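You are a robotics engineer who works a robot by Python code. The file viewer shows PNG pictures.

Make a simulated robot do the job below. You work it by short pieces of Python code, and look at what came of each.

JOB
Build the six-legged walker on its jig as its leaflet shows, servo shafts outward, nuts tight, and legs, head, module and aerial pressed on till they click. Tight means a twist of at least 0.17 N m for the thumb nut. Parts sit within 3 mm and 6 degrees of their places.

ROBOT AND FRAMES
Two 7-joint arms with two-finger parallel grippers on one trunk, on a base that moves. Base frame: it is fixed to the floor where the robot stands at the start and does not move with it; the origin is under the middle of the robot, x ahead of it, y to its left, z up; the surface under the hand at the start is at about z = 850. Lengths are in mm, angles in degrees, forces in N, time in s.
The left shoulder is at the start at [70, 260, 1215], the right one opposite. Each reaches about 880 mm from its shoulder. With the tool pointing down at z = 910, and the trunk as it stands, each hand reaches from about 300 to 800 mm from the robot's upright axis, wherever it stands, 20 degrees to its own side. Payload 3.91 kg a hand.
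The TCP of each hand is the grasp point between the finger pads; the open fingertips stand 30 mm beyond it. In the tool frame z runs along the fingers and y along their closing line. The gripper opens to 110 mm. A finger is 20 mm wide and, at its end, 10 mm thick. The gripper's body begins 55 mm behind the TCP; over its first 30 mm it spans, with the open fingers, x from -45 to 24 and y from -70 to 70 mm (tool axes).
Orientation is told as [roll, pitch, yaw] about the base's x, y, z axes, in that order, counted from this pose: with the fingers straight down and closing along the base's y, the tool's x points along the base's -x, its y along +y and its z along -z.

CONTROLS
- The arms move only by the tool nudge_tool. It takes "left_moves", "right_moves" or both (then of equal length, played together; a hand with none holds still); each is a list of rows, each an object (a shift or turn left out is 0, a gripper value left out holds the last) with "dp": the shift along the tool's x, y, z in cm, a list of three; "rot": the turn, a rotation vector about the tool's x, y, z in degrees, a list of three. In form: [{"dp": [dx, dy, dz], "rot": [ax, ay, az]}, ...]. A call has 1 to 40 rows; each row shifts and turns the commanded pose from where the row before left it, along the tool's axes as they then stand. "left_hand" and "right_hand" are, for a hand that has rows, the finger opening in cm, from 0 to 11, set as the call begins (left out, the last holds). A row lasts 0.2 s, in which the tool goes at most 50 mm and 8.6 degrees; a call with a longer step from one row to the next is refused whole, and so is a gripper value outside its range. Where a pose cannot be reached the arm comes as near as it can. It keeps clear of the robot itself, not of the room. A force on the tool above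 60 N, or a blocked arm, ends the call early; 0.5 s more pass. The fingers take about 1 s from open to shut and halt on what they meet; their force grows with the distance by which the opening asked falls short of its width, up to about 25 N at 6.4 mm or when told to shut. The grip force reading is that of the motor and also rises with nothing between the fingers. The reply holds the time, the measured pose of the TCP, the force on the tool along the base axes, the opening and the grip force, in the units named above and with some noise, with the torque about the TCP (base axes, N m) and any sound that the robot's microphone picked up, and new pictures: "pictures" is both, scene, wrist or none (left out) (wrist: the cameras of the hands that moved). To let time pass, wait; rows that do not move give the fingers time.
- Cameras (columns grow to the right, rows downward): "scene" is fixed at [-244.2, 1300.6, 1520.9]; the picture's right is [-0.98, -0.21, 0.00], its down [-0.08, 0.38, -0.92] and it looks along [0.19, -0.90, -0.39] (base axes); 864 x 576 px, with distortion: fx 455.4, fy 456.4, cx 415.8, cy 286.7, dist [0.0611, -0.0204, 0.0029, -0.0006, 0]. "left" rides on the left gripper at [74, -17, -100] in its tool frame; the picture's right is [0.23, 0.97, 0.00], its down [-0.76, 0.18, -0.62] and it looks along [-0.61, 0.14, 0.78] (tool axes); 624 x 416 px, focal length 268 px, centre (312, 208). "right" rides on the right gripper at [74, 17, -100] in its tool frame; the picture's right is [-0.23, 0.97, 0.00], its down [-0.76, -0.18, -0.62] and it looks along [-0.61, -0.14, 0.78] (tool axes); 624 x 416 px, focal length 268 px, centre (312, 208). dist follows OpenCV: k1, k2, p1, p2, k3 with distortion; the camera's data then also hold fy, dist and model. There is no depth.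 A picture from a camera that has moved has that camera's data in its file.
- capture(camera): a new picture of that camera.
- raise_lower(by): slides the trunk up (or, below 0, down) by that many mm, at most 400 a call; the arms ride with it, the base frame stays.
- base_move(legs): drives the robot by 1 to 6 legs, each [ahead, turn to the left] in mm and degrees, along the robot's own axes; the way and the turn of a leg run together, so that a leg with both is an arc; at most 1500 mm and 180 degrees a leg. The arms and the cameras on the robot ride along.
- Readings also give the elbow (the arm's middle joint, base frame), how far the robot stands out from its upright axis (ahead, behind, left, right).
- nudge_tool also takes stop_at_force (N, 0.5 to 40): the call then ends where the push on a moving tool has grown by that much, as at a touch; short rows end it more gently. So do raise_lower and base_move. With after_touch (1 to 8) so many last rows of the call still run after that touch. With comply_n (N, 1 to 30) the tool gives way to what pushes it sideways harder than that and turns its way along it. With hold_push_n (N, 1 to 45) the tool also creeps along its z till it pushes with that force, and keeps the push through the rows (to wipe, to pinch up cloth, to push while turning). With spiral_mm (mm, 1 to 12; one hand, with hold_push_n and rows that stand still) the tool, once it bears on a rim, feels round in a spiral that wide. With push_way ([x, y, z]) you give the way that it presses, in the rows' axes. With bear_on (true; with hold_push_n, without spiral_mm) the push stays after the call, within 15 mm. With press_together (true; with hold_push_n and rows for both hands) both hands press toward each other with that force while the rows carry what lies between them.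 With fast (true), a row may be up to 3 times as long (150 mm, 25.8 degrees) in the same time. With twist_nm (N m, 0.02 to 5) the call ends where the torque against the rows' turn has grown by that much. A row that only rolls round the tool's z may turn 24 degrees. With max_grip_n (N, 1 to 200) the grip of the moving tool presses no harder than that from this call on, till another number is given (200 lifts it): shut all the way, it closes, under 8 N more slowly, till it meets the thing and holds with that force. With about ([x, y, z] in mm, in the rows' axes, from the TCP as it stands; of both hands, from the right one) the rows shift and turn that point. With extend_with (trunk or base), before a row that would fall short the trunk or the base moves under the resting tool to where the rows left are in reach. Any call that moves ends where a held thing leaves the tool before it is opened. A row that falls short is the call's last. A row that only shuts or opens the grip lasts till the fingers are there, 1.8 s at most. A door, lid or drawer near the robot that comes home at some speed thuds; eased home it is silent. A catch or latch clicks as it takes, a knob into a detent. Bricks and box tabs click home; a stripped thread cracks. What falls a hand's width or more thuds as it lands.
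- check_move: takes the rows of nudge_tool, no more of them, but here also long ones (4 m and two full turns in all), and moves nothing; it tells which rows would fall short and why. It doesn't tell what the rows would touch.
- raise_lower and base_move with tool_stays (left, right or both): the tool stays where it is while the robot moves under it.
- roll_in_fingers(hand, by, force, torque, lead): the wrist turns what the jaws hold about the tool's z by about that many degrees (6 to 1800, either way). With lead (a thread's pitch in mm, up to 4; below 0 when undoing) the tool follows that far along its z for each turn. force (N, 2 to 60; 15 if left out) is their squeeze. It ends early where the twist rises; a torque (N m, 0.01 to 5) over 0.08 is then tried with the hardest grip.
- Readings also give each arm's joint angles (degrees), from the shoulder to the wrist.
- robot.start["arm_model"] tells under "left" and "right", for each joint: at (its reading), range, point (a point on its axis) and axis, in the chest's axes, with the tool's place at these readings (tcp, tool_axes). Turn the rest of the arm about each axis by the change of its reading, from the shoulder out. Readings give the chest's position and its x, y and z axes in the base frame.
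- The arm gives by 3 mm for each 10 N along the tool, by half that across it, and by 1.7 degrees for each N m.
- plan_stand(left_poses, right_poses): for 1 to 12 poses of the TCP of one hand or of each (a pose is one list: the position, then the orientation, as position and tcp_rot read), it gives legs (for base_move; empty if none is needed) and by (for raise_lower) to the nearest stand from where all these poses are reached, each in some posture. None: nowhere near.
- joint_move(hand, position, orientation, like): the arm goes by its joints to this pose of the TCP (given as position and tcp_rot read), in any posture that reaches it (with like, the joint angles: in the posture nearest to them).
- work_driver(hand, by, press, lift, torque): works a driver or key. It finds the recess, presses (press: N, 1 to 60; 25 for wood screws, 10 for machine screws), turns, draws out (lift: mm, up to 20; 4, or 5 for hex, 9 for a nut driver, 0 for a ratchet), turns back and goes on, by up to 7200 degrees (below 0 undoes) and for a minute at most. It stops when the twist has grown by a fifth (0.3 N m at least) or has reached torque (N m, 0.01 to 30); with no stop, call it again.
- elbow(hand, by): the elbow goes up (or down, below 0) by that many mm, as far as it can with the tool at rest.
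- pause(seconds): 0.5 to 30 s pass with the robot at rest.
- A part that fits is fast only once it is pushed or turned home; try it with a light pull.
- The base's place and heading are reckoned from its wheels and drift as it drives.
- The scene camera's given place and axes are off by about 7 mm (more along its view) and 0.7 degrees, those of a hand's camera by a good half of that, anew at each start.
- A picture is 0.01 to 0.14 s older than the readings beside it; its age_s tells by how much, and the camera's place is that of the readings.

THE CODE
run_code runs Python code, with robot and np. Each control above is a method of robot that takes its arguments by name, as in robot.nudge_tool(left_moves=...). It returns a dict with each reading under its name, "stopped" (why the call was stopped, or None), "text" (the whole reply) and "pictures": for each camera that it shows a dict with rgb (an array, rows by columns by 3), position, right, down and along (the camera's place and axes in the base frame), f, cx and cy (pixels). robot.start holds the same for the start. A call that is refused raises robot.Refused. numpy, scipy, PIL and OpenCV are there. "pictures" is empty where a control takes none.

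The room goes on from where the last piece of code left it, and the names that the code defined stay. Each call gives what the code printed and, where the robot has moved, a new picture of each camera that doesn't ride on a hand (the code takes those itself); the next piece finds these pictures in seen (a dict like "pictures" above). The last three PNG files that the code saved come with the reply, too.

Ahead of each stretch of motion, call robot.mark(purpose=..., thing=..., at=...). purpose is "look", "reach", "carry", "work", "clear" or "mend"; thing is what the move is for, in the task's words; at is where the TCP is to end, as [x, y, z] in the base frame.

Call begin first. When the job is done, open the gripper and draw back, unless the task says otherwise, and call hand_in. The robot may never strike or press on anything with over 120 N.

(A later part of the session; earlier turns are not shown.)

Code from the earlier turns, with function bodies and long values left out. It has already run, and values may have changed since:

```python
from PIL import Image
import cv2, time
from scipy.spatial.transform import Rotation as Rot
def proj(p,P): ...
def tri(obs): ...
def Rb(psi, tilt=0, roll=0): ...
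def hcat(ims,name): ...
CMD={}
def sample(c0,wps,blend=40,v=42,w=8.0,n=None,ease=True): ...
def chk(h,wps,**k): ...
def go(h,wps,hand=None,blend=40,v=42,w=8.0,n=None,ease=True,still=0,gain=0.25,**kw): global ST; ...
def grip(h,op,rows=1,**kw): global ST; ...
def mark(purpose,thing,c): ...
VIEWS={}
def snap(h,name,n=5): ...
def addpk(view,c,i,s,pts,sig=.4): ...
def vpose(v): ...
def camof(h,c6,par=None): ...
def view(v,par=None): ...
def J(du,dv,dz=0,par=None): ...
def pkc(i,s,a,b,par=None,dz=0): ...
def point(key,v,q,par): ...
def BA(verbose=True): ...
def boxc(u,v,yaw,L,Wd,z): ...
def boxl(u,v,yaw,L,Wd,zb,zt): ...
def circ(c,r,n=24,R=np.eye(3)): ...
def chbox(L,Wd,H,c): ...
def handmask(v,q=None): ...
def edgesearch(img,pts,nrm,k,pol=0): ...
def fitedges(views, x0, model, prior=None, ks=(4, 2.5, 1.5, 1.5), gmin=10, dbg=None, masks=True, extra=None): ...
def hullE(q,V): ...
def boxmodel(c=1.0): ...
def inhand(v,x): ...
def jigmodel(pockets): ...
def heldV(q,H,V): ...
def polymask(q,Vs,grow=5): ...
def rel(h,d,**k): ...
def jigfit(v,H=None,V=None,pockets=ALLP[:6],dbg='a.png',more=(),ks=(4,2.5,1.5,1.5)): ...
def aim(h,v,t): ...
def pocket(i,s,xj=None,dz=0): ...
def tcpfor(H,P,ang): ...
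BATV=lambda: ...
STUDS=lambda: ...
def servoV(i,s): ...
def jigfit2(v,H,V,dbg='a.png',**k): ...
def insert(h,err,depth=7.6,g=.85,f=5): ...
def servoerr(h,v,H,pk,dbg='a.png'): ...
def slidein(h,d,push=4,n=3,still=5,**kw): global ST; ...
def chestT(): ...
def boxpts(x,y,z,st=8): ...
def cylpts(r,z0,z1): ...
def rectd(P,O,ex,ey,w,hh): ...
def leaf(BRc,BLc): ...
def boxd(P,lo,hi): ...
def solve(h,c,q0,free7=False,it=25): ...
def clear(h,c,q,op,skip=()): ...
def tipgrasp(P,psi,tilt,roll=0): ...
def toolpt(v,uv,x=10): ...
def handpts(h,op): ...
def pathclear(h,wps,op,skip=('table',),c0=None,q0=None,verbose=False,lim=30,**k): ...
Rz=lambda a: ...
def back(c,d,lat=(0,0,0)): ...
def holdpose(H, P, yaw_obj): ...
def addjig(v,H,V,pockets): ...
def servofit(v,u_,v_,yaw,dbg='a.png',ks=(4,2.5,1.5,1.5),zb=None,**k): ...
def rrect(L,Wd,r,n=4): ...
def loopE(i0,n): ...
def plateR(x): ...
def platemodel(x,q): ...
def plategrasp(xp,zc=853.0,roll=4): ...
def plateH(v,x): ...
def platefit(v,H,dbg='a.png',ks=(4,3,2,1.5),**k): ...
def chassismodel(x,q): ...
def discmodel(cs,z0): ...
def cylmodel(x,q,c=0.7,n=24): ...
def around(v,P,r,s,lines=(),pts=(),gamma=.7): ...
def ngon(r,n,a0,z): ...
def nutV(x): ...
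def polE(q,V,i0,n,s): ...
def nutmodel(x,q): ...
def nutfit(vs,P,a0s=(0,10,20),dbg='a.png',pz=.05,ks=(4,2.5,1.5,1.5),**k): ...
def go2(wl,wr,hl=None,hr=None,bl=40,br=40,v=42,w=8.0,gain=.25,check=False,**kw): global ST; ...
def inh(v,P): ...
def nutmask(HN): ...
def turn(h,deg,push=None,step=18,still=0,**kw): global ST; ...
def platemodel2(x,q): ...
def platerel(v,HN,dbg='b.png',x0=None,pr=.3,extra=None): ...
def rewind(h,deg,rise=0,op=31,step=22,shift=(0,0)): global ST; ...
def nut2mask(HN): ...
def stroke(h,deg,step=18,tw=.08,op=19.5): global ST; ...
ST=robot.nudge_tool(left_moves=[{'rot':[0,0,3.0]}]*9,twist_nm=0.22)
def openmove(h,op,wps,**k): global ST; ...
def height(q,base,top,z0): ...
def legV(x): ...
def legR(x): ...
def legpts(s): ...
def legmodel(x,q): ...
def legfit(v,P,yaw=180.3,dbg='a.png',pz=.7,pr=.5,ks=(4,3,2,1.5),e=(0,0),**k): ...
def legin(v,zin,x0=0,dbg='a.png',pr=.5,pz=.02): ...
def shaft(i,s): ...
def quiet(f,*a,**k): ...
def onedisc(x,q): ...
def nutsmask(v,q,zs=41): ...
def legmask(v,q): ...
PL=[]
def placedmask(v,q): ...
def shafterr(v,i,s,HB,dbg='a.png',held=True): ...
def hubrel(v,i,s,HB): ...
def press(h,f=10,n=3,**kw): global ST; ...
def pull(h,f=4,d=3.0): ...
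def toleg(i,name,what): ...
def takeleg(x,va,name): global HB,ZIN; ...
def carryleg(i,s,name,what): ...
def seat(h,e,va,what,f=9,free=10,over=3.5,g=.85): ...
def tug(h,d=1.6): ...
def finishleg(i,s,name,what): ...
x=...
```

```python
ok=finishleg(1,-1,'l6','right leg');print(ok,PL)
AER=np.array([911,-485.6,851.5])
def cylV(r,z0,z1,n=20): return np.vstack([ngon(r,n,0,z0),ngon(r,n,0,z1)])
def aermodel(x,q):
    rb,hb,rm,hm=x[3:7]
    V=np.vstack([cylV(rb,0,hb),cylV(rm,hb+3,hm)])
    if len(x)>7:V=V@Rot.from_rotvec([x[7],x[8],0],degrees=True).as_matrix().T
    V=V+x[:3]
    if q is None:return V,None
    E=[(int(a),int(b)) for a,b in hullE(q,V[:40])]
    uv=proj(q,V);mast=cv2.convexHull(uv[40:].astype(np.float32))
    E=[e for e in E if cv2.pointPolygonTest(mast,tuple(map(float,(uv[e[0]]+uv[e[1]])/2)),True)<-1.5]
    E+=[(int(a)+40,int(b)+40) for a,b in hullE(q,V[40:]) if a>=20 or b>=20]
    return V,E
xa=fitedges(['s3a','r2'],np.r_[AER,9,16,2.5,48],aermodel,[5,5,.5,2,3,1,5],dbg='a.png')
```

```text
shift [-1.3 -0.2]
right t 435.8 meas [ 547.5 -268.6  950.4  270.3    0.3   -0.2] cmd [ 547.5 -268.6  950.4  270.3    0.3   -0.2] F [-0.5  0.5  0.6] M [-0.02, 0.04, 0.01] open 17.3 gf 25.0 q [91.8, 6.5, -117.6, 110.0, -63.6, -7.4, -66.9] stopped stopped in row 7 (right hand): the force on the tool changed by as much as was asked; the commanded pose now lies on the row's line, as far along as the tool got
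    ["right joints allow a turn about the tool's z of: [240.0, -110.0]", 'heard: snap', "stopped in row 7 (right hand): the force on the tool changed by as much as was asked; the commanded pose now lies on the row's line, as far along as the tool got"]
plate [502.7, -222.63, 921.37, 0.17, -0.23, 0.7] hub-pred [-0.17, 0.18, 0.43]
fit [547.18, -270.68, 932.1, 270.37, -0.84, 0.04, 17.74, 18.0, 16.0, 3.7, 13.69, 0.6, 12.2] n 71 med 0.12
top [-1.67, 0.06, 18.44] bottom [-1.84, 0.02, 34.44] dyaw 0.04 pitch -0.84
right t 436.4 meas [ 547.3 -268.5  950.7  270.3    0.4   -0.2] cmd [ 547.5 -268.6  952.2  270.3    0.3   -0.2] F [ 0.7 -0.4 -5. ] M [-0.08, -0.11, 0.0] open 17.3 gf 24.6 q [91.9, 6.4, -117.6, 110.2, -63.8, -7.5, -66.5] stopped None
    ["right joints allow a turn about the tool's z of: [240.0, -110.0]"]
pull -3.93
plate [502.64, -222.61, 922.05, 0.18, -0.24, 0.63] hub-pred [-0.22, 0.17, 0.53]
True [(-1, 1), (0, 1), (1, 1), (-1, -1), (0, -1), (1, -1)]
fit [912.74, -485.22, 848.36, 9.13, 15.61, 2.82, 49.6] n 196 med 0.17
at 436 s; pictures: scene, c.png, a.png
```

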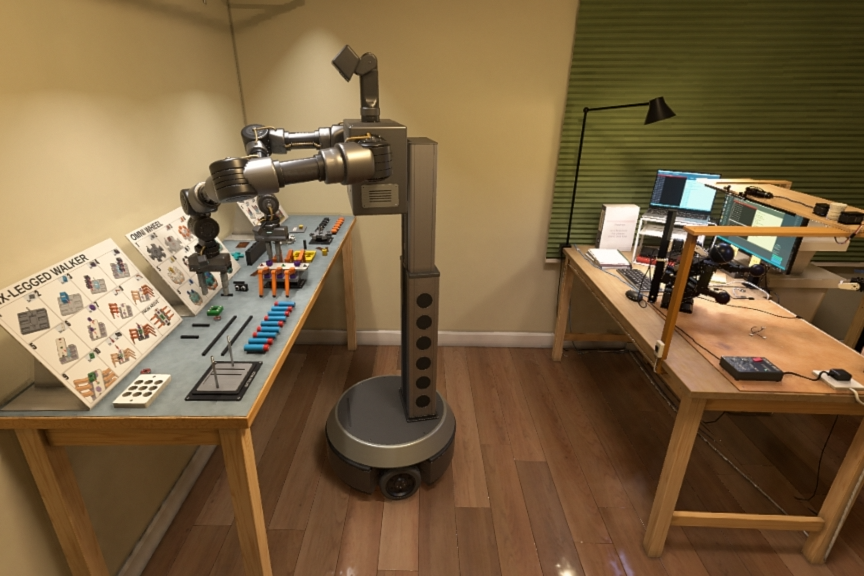

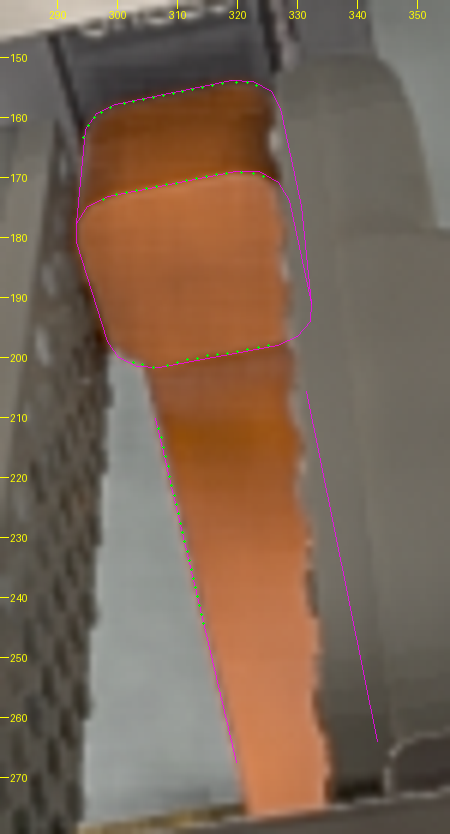

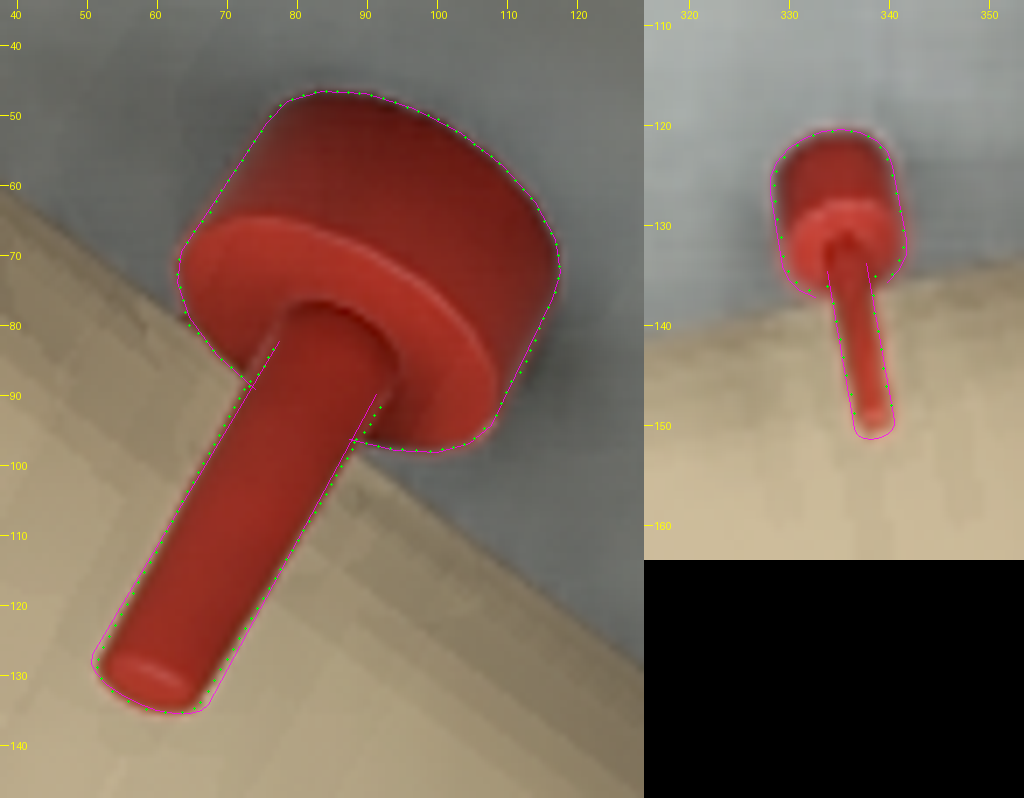

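```python
AER=np.array([911.8,-485.4,850.5])
ga=tipgrasp(AER+[2,0,7],5,26);print(ga)
c=CMD['right'].copy()
wr=[np.r_[c[:2],1012,c[3],0,0],[765,-495,1030,50,12,0],back(ga,105),back(ga,38)]
chk('right',wr+[ga],blend=[32,60,40,5]);q=pathclear('right',wr+[ga],36,lim=80,blend=[32,60,40,5])
print(len(sample(c,wr,[32,60,40])))
print(clear('right',ga,q,36))
```

```text
[ 900.7 -486.5  884.5    5.    26.     0. ]
39 every row is in reach
n 55 err 0.0 margin 17 qend [ 61.  29. -66.  49. -50. -30.  96.] {'wall': (10.1, 'fing', 54), 'omni': (68.2, 'body', 50), 'rack': (23.2, 'fing', 16), 'aer': (9.4, 'fing', 53)}
38
{'wall': (10.1, 'fing'), 'omni': (72.7, 'body'), 'batl': (154.2, 'j5'), 'walkl': (513.0, 'body'), 'rack': (36.3, 'cam'), 'aer': (9.4, 'fing'), 'table': (3.1, 'fing')}
at 436 s; pictures: scene
```

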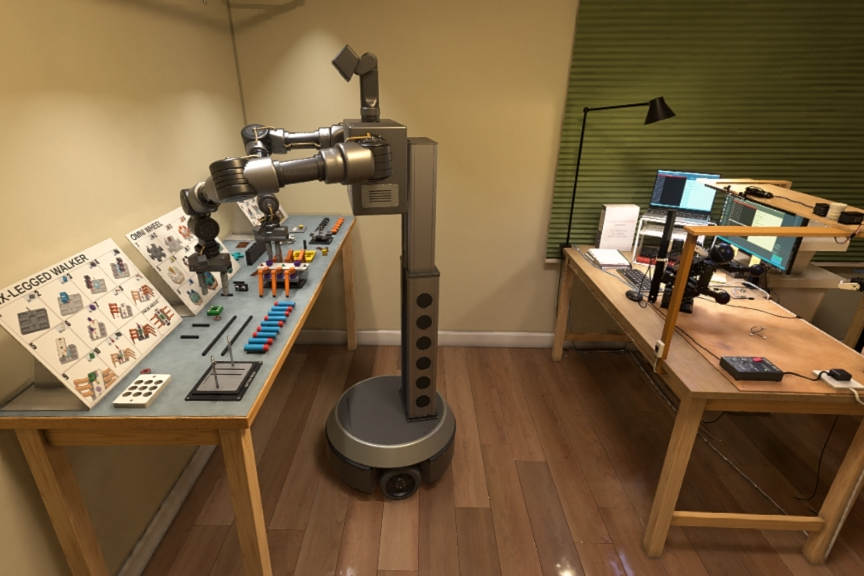

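```python
mark('reach','aerial',ga)
openmove('right',33,wr,blend=[32,60,40])
snap('right','a0');print(view('a0')['c6'])
AS=[9.05,15.7,2.7,49.6]
xa=fitedges(['a0'],np.r_[AER,AS],aermodel,[5,5,.02,1,1,1,2],dbg='a.png')
xa2=fitedges(['a0','s3a'],np.r_[AER,AS],aermodel,[5,5,2,1,1,1,2])
snap('left','m1');print(view('m1')['c6'])
hcat([around('m1',(650,8,860),60,8),around('na4',(650,8,860),45,8)],'b.png')
Image.fromarray(VIEWS['a0']['rgb']).resize((1248,832),Image.BICUBIC).save('c.png')
```

```text
right t 445.7 meas [ 884.8 -487.1  918.2    5.2   25.9   -0.3] cmd [ 884.3 -487.8  918.5    5.    26.    -0.1] F [0.4 0.5 0. ] M [-0.01, 0.0, 0.01] open 33.6 gf 0.1 q [75.5, 33.8, -97.7, 62.0, -48.3, -17.5, 121.3] stopped None
    ["right joints allow a turn about the tool's z of: [320.0, -320.0]"]
[ 884.3 -487.1  918.6    5.1   25.9   -0.2]
fit [909.9, -486.36, 850.5, 8.88, 15.4, 2.74, 49.11] n 111 med 0.1
fit [909.57, -486.27, 851.87, 8.88, 15.33, 2.74, 48.22] n 267 med 0.25
[648.9   8.  940.7 270.4   0.1  -0. ]
m1 (254, 67, 374, 187) 8
na4 (519, 137, 609, 227) 8
at 446 s; pictures: scene, a.png, b.png, c.png
```

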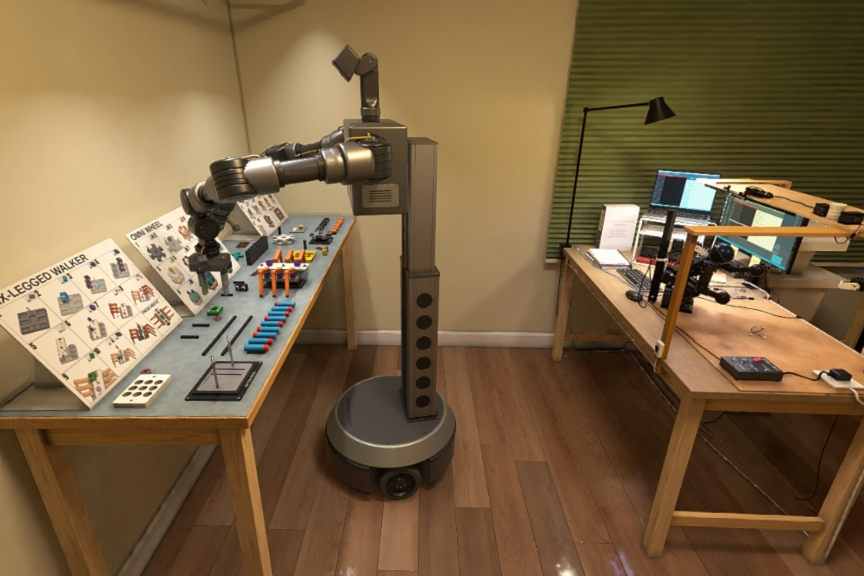

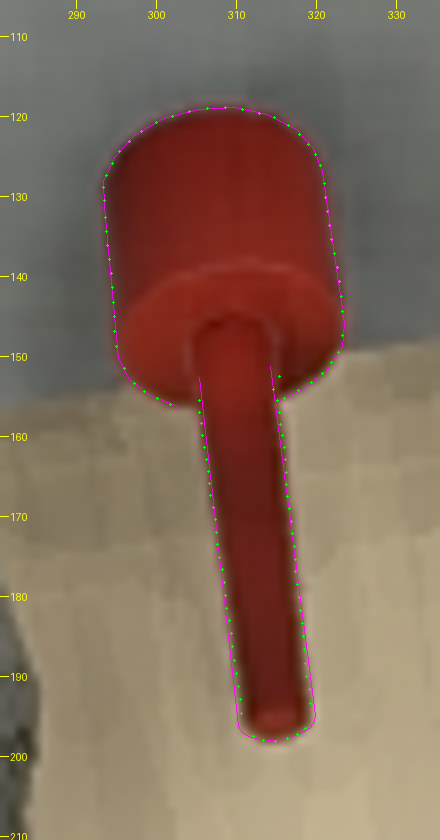

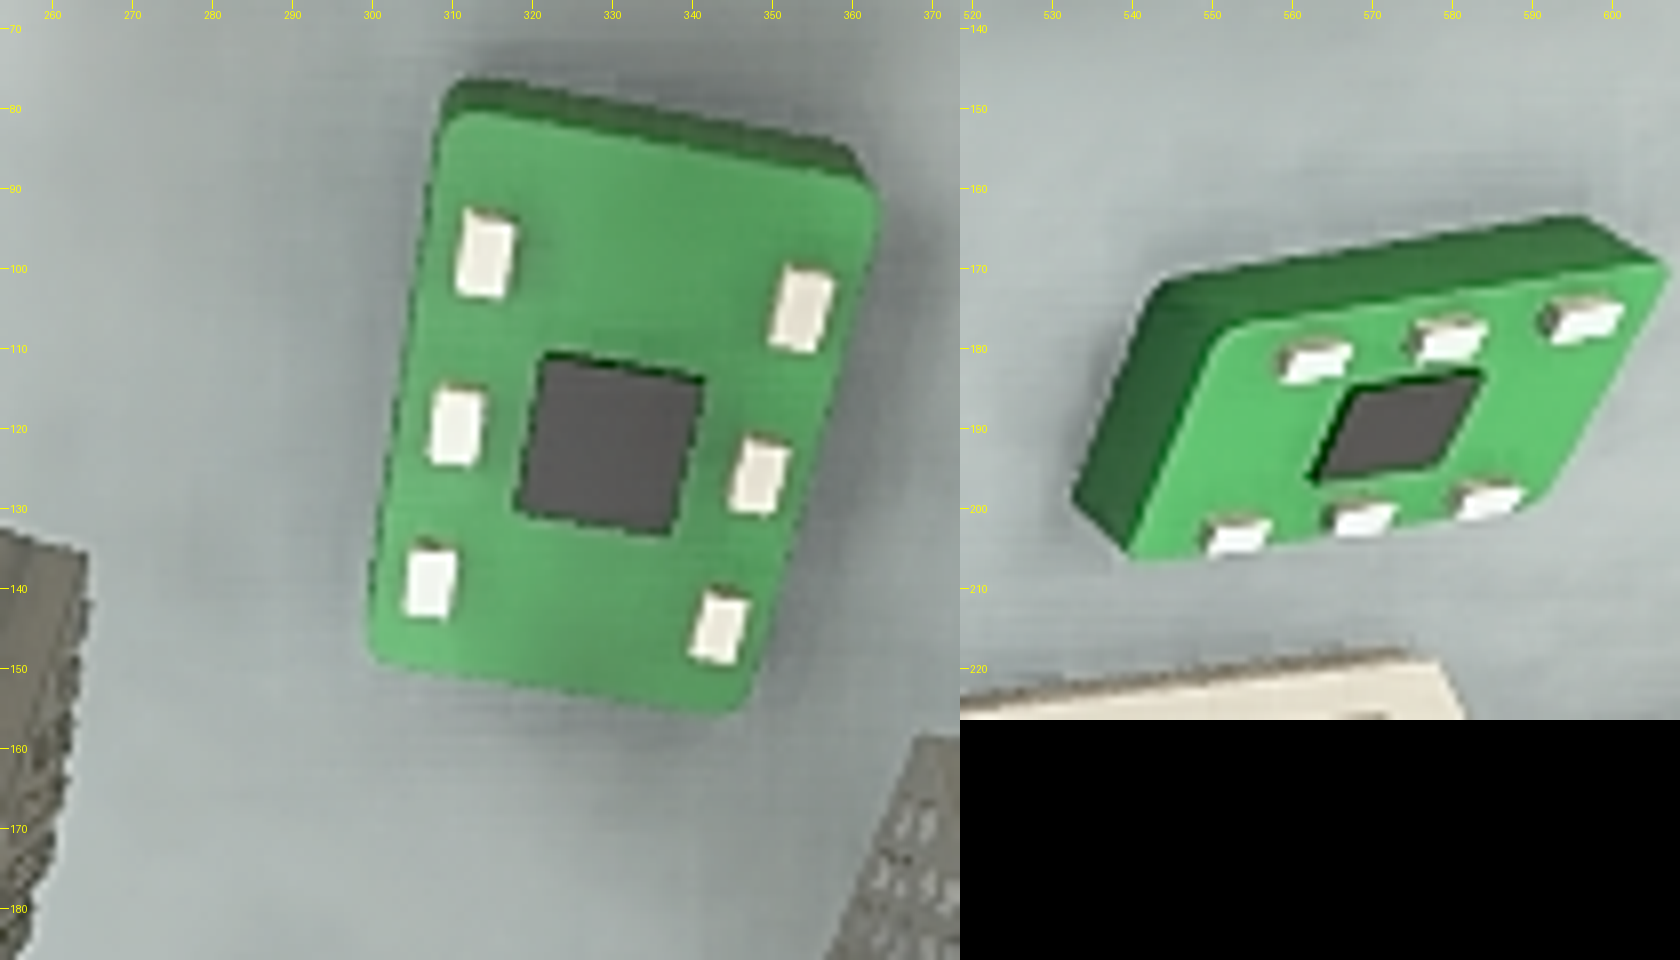

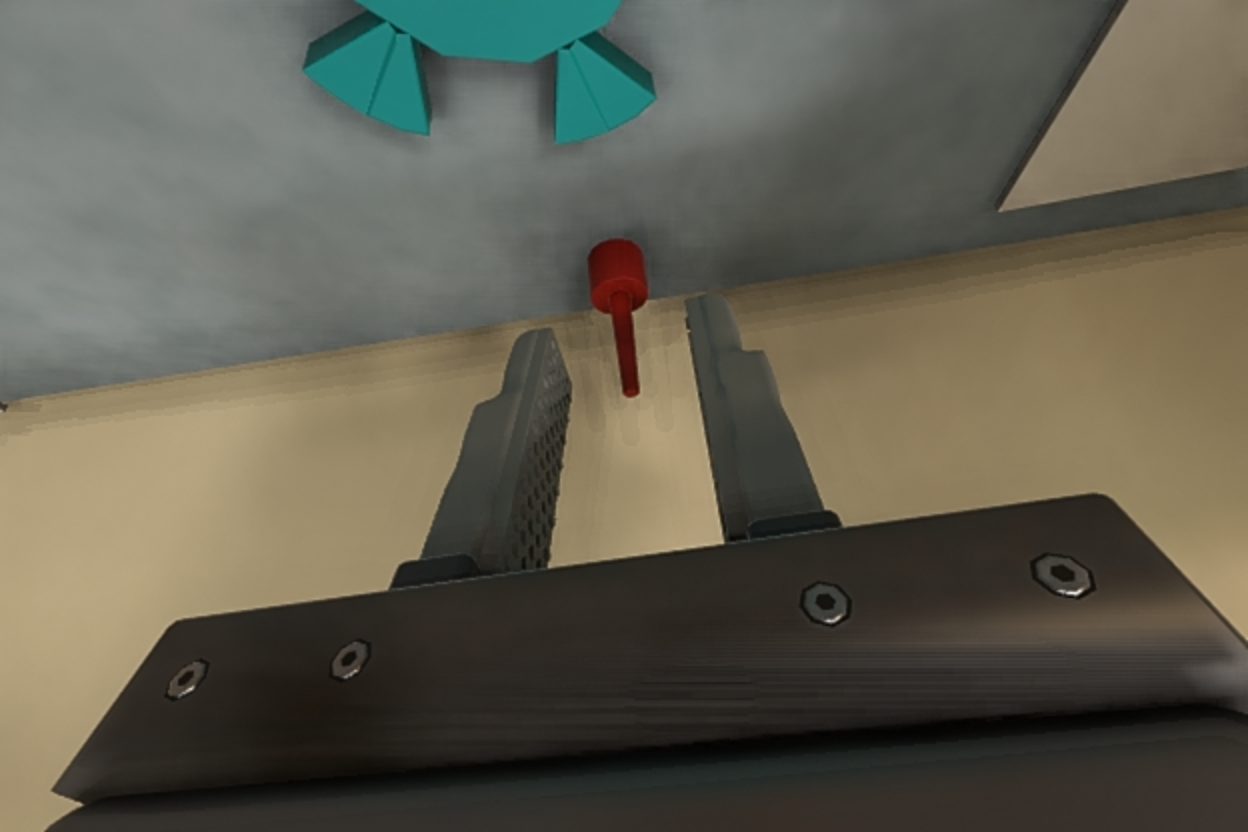

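```python
def modpts(s):
    L,Wd,H,r,cw,ch=s
    T=rrect(L,Wd,r,3);C=np.array([[1,1,0],[-1,1,0],[-1,-1,0],[1,-1,0]])*cw/2
    return np.vstack([T+[0,0,H],T,C+[0,0,H+ch],C+[0,0,H]])
def modmodel(x,q):
    V=modpts(x[6:12])@legR(x).T+x[:3]
    if q is None:return V,None
    E=[(int(a),int(b)) for a,b in hullE(q,V[:32])];have={frozenset(e) for e in E}
    E+=[e for e in loopE(0,16) if frozenset(e) not in have]
    E+=[(int(a)+32,int(b)+32) for a,b in hullE(q,V[32:])]
    return V,E
MS=[50,36,12,3,14,1.5]
xm=fitedges(['m1'],np.r_[655,7,851,93,0,0,MS],modmodel,[5,5,.02,5,.02,.02,3,3,3,1,2,.5],ks=(6,4,3,2,1.5),dbg='a.png')
xm=fitedges(['m1','na4'],xm,modmodel,[5,5,2,5,.02,.02,3,3,3,1,2,.5],ks=(6,4,3,2,1.5),dbg='b.png')
```

```text
fit [655.11, 15.67, 851.0, 94.88, -0.0, -0.02, 40.78, 30.29, 29.0, 1.74, 15.96, -11.53] n 183 med 0.31
fit [655.58, 16.76, 851.8, 94.37, -0.0, -0.02, 39.41, 31.55, 22.64, -2.41, 16.19, -11.1] n 355 med 0.25
at 446 s; pictures: a.png, b.png
```

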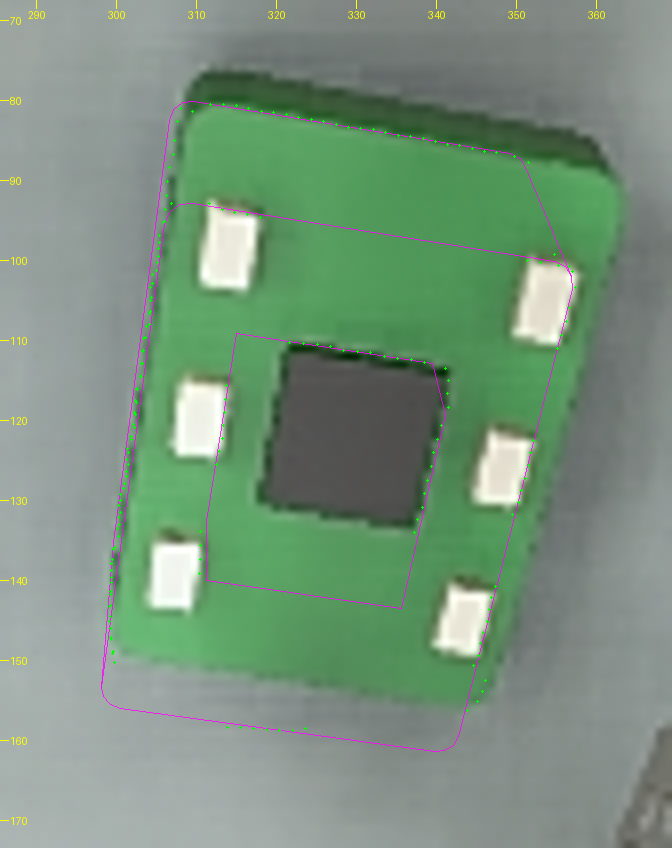

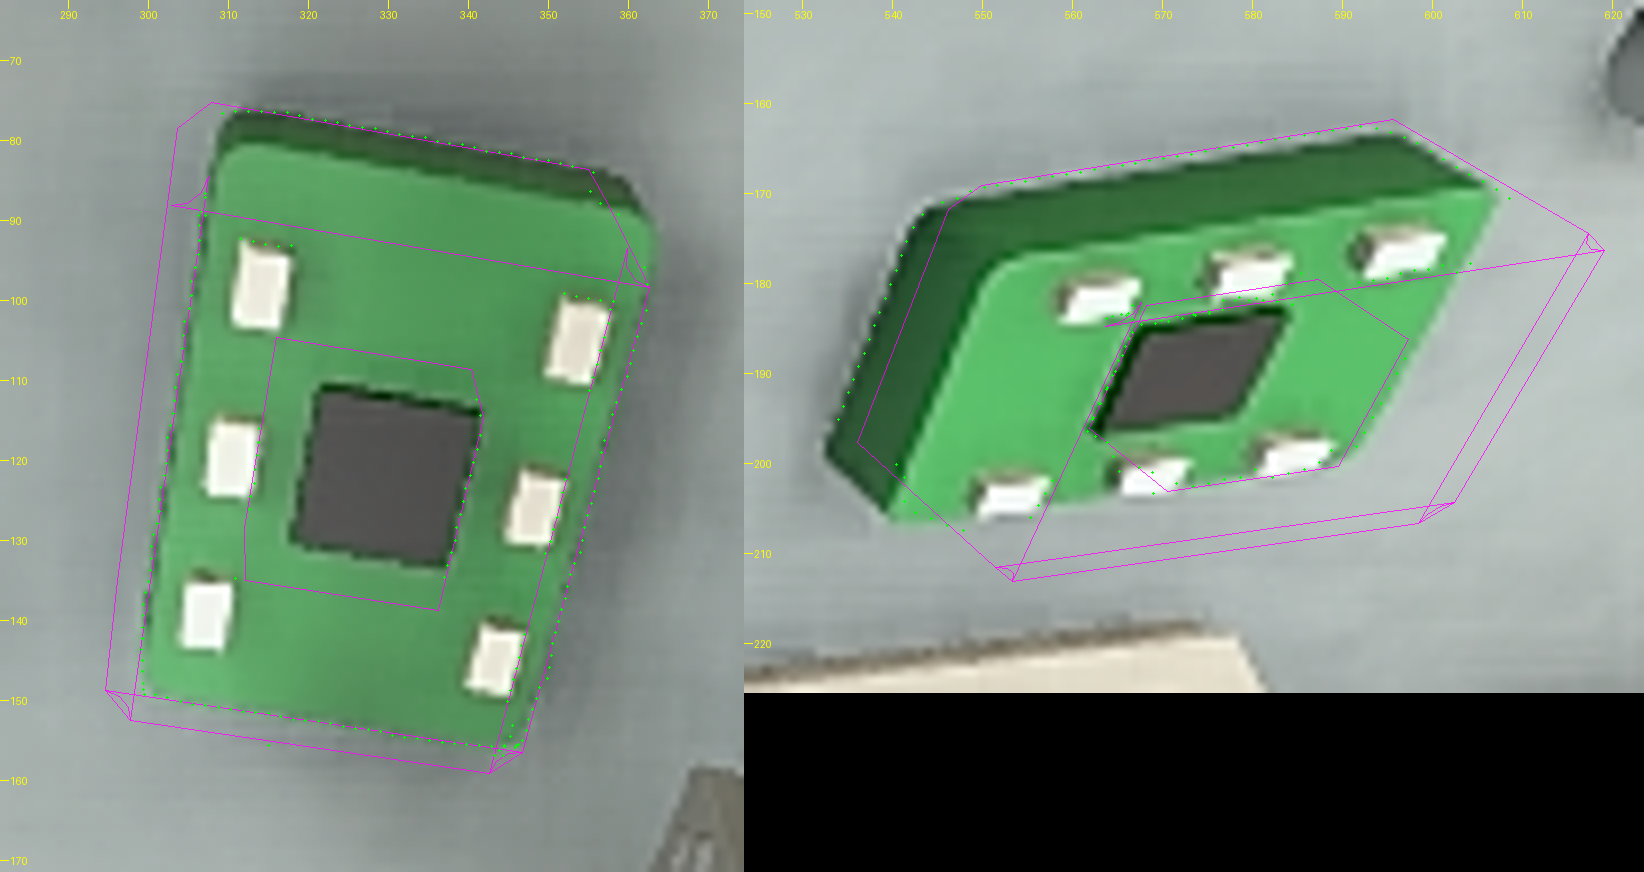

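```python
P,r=tri([(view('m1'),(329.4,122.2)),(view('na4'),(573.3,190.0))]);print(P,r)
xm=fitedges(['m1'],np.r_[P[0],P[1],851,94.5,0,0,50,34,11.5,3,14,1.2],modmodel,[5,5,.02,5,.02,.02,1,1,.5,.3,.5,.1],ks=(3,2,1.5,1.5),dbg='a.png')
xm=fitedges(['m1','na4'],xm,modmodel,[5,5,2,5,.02,.02,1,1,.5,.3,.5,.2],ks=(3,2,1.5,1.5),dbg='b.png')
```

```text
[657.8  15.7 864.3] [array([-0.7, -0.6]), array([-0.4,  0.6])]
fit [659.75, 12.44, 851.0, 94.11, -0.0, -0.0, 53.39, 38.19, 0.22, 3.76, 13.83, 6.52] n 265 med 0.11
fit [659.59, 13.06, 851.64, 94.11, 0.01, -0.01, 52.62, 38.3, 1.24, 4.5, 13.68, 6.54] n 420 med 0.25
at 446 s; pictures: a.png, b.png
```

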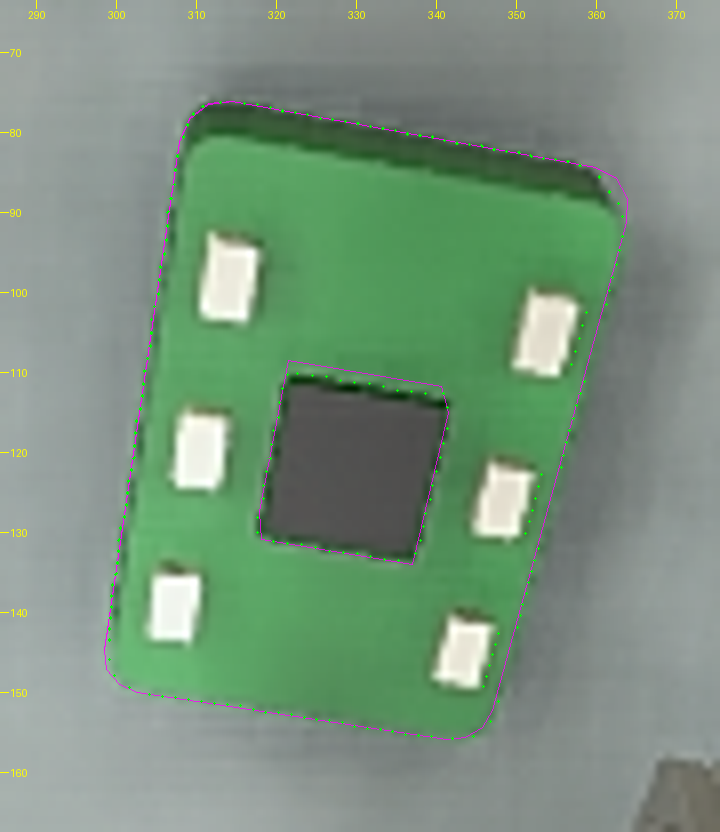

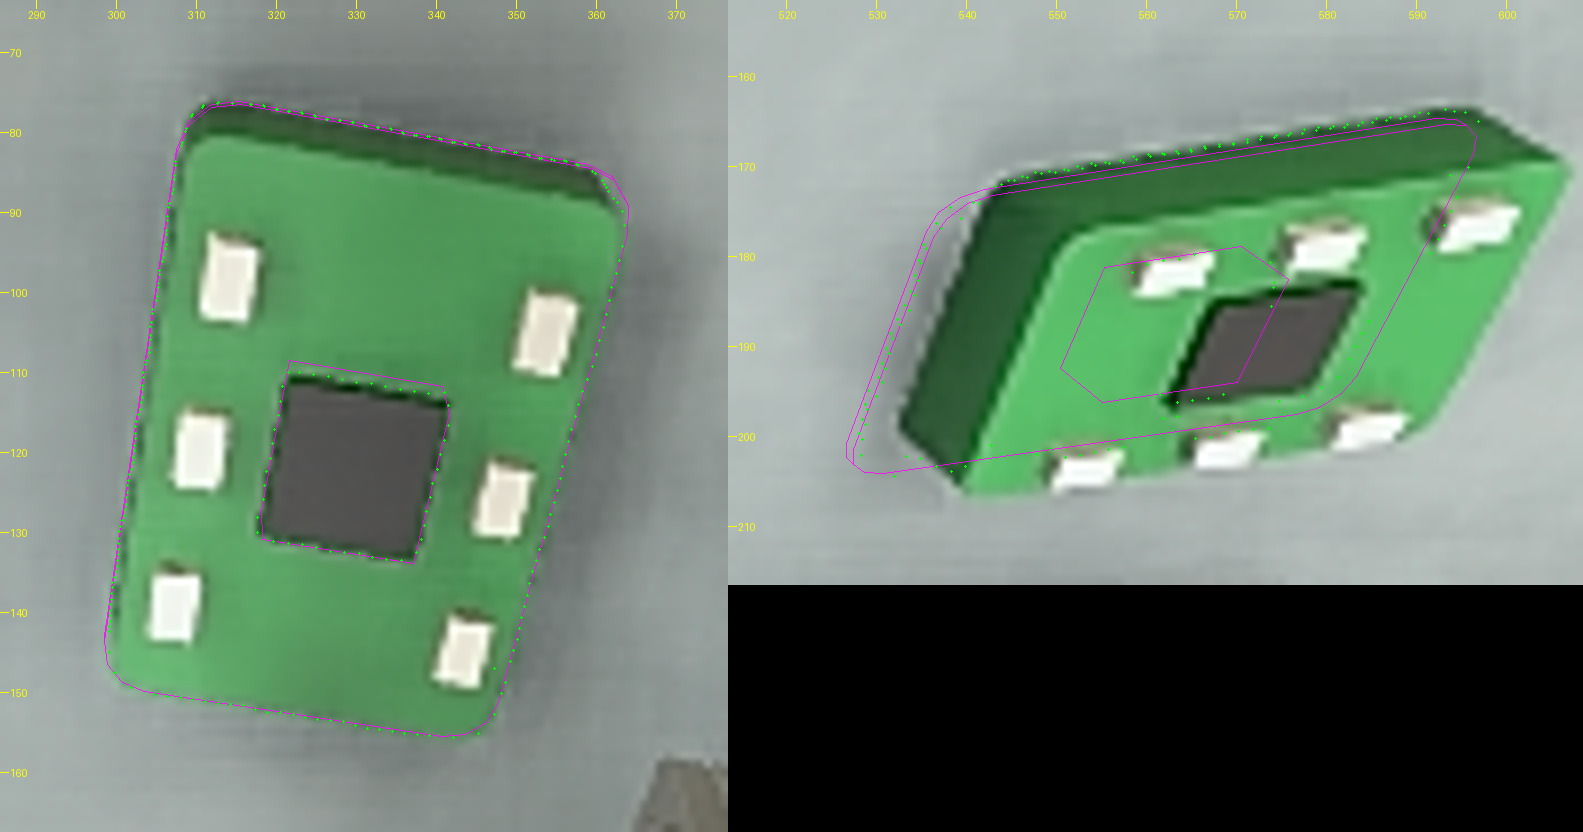

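```python
xm=fitedges(['m1','na4'],np.r_[658.0,15.0,851,94.2,0,0,48,36,12,3,13,1.2],modmodel,[5,5,2,5,.02,.02,1,1,.02,.1,.5,.02],ks=(2,1.5,1.2),dbg='a.png')
xm=fitedges(['m1','na4'],xm,modmodel,[5,5,2,5,.02,.02,1,1,.5,.3,.5,.2],ks=(1.5,1.2,1.2),dbg='b.png')
```

```text
fit [658.14, 15.33, 850.82, 94.2, -0.0, -0.01, 47.43, 35.99, 12.0, 2.99, 13.93, 1.2] n 456 med 0.28
fit [658.21, 15.36, 850.89, 94.21, -0.0, -0.01, 47.39, 36.16, 11.77, 2.96, 13.63, 2.36] n 460 med 0.27
at 446 s; pictures: a.png, b.png
```

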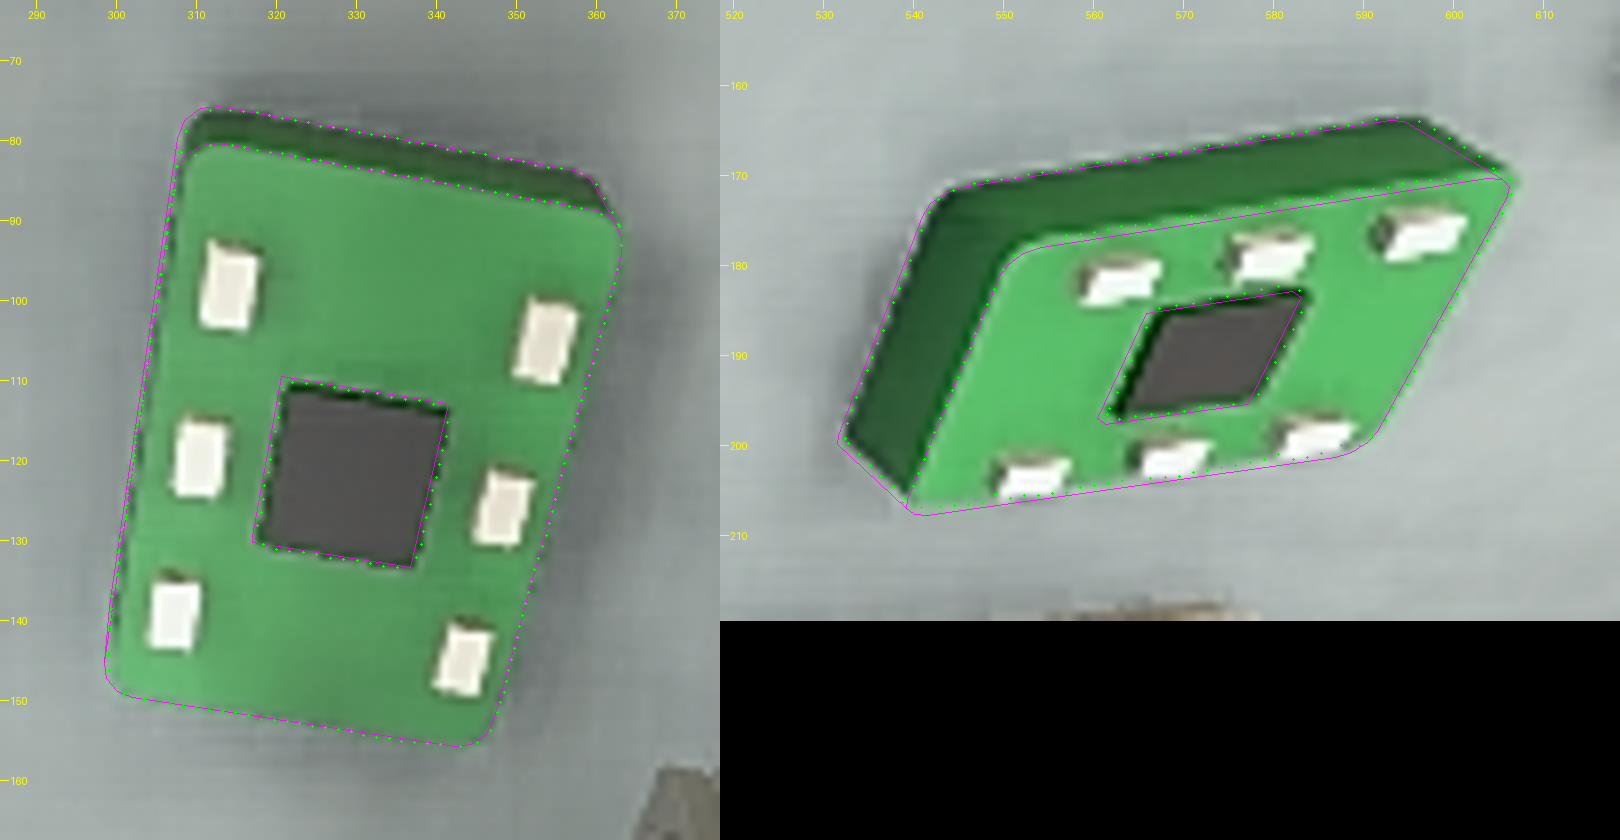

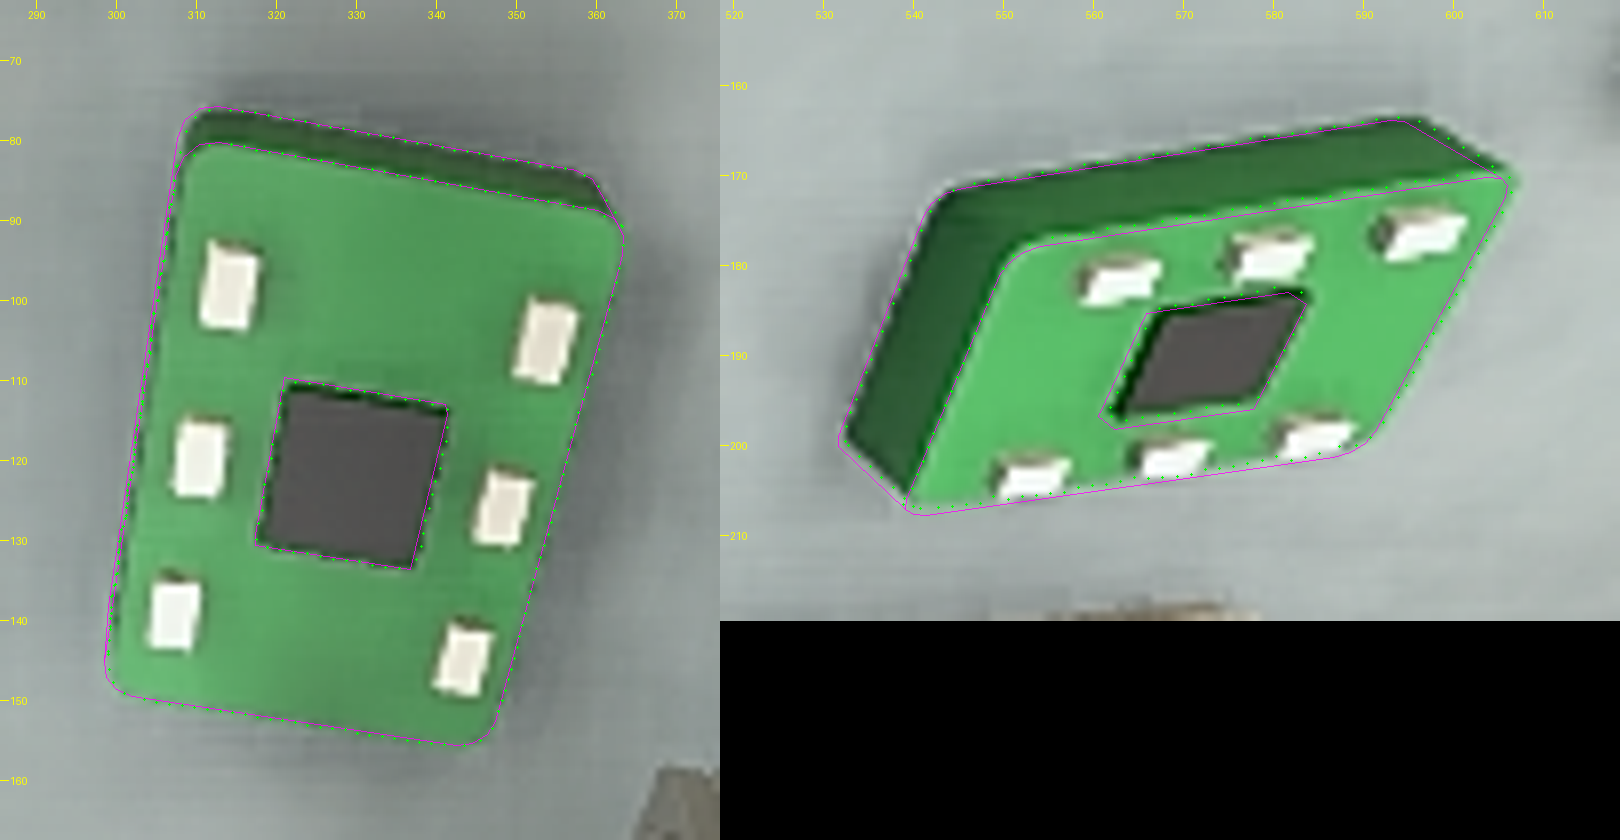

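```python
MS=np.array([47.4,36.1,11.9,3,13.7,1.8])
def modfit(v,P,yaw,pz=.02,pr=.05,dbg='a.png',ks=(2.5,2,1.5,1.2),e=(0,0),**k):
    return fitedges([v],np.r_[P,yaw,e,MS],modmodel,[5,5,pz,5,pr,pr,.02,.02,.02,.02,.05,.05],ks=ks,dbg=dbg,**k)
xm=modfit('m1',[658.2,15.4,850.9],94.2)
t=aim('left','m1',[xm[0],xm[1],884.2,274.2,0,0]);print(t)
mark('reach','module',t)
go('left',[back(t,26),t],hand=48,blend=14,v=12,stop_at_force=6,gain=0)
snap('left','m2');print(view('m2')['c6'])
xm=modfit('m2',xm[:3],94.2,pz=2,ks=(4,3,2,1.5,1.2));print(inh('m2',xm))
```

```text
fit [658.37, 15.29, 850.9, 94.16, 0.01, -0.02, 47.41, 36.1, 11.9, 3.0, 13.72, 1.82] n 264 med 0.12
[659.2  15.3 883.7 273.9  -0.    0. ]
left t 448.6 meas [658.9  14.6 885.5 274.4   0.3   0.1] cmd [659.2  15.3 883.7 273.9  -0.    0. ] F [-0.3 -0.   0.1] M [0.01, -0.0, 0.02] open 48.7 gf 0.1 q [80.6, 15.3, -112.3, 67.3, -63.6, 1.1, 46.2] stopped None
    ["left joints allow a turn about the tool's z of: [230.0, -140.0]"]
[659.3  14.8 884.8 274.2   0.2   0.1]
fit [659.03, 14.56, 850.9, 93.75, 0.02, -0.0, 47.4, 35.52, 11.89, 3.0, 13.73, 1.84] n 330 med 0.16
[-0.1 -0.3 33.9]
at 449 s; pictures: scene, a.png
```

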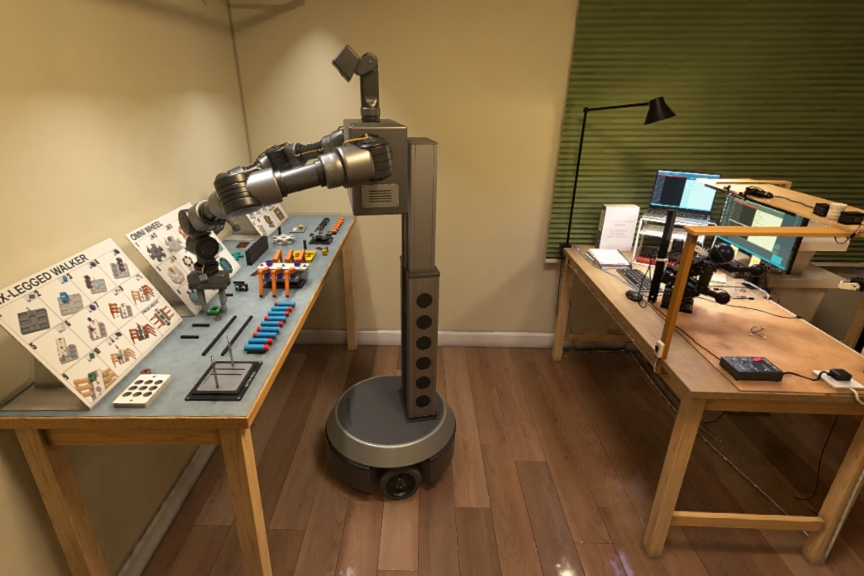

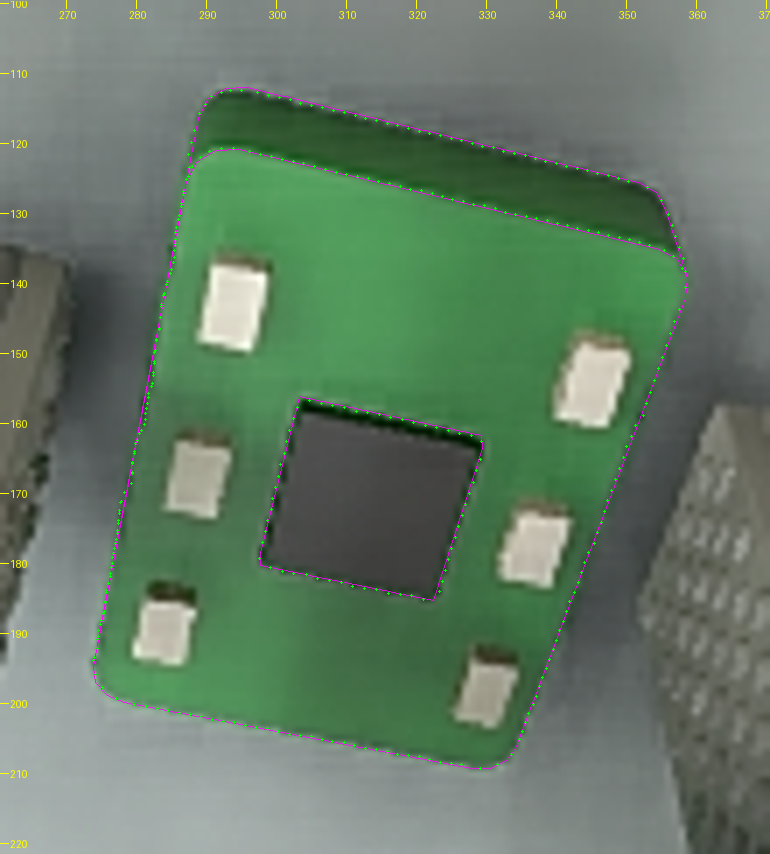

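```python
grip('left',0)
snap('left','m3');print(view('m3')['c6'])
w=ST['left_opening']+.7
MS=np.array([47.4,35.5,11.9,3,13.7,1.84])*w/35.5;print(MS)
def fingmask(v,q):
    c6=q['c6'];R=Rb(*c6[3:]);op=VIEWS[v]['op']/2
    return polymask(q,[np.array([[x,s*(op+y),z] for x in(-11,11) for y in(-.5,12) for z in(-30,30.5)])@R.T+c6[:3] for s in(-1,1)],grow=3)
xm2=modfit('m2',[658.8,13.6,849.2],93.8,pz=3,ks=(2.5,2,1.5,1.2),dbg=None);print(inh('m2',xm2))
xm=modfit('m3',xm2[:3],94.2,pz=3,ks=(2.5,2,1.5,1.2),extra=fingmask);HM=inh('m3',xm);print(HM,xm[3]-view('m3')['c6'][3])
S=np.array([502.4,-222.9])
c=CMD['left'].copy()
wl=[np.r_[c[:2],1010,c[3:]],[S[0]+10,S[1]+14,1012,185,0,0],[*S,985,180.5,0,0],[*S,976,180.5,0,0]]
chk('left',wl,blend=[70,30,5]);q=pathclear('left',wl,36,lim=40)
```

```text
left t 449.6 meas [658.8  14.2 885.2 274.3   0.3  -0. ] cmd [659.2  15.3 883.7 273.9  -0.    0. ] F [-0.4 -0.5 -0.2] M [-0.01, 0.03, 0.02] open 35.4 gf 25.2 q [80.6, 15.3, -112.2, 67.3, -63.6, 1.1, 46.1] stopped None
    ["left joints allow a turn about the tool's z of: [230.0, -140.0]"]
[659.3  14.5 884.7 274.2   0.2   0. ]
[48.2 36.1 12.1  3.1 13.9  1.9]
fit [659.41, 13.4, 848.64, 93.75, 0.02, -0.0, 48.2, 36.1, 12.09, 3.05, 13.96, 1.9] n 331 med 0.16
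[-1.3  0.  36.2]
fit [659.43, 13.4, 848.9, 94.38, 0.01, -0.01, 48.2, 36.1, 12.09, 3.05, 13.95, 1.91] n 215 med 0.16
[-1.   0.1 35.8] -179.77867964288407
17 every row is in reach
n 30 err 0.0 margin 15 qend [  94.   -7. -113.  107.  -66.   -3.   10.] {'omni': (26.8, 'fing', 0)}
at 450 s; pictures: scene, a.png
```

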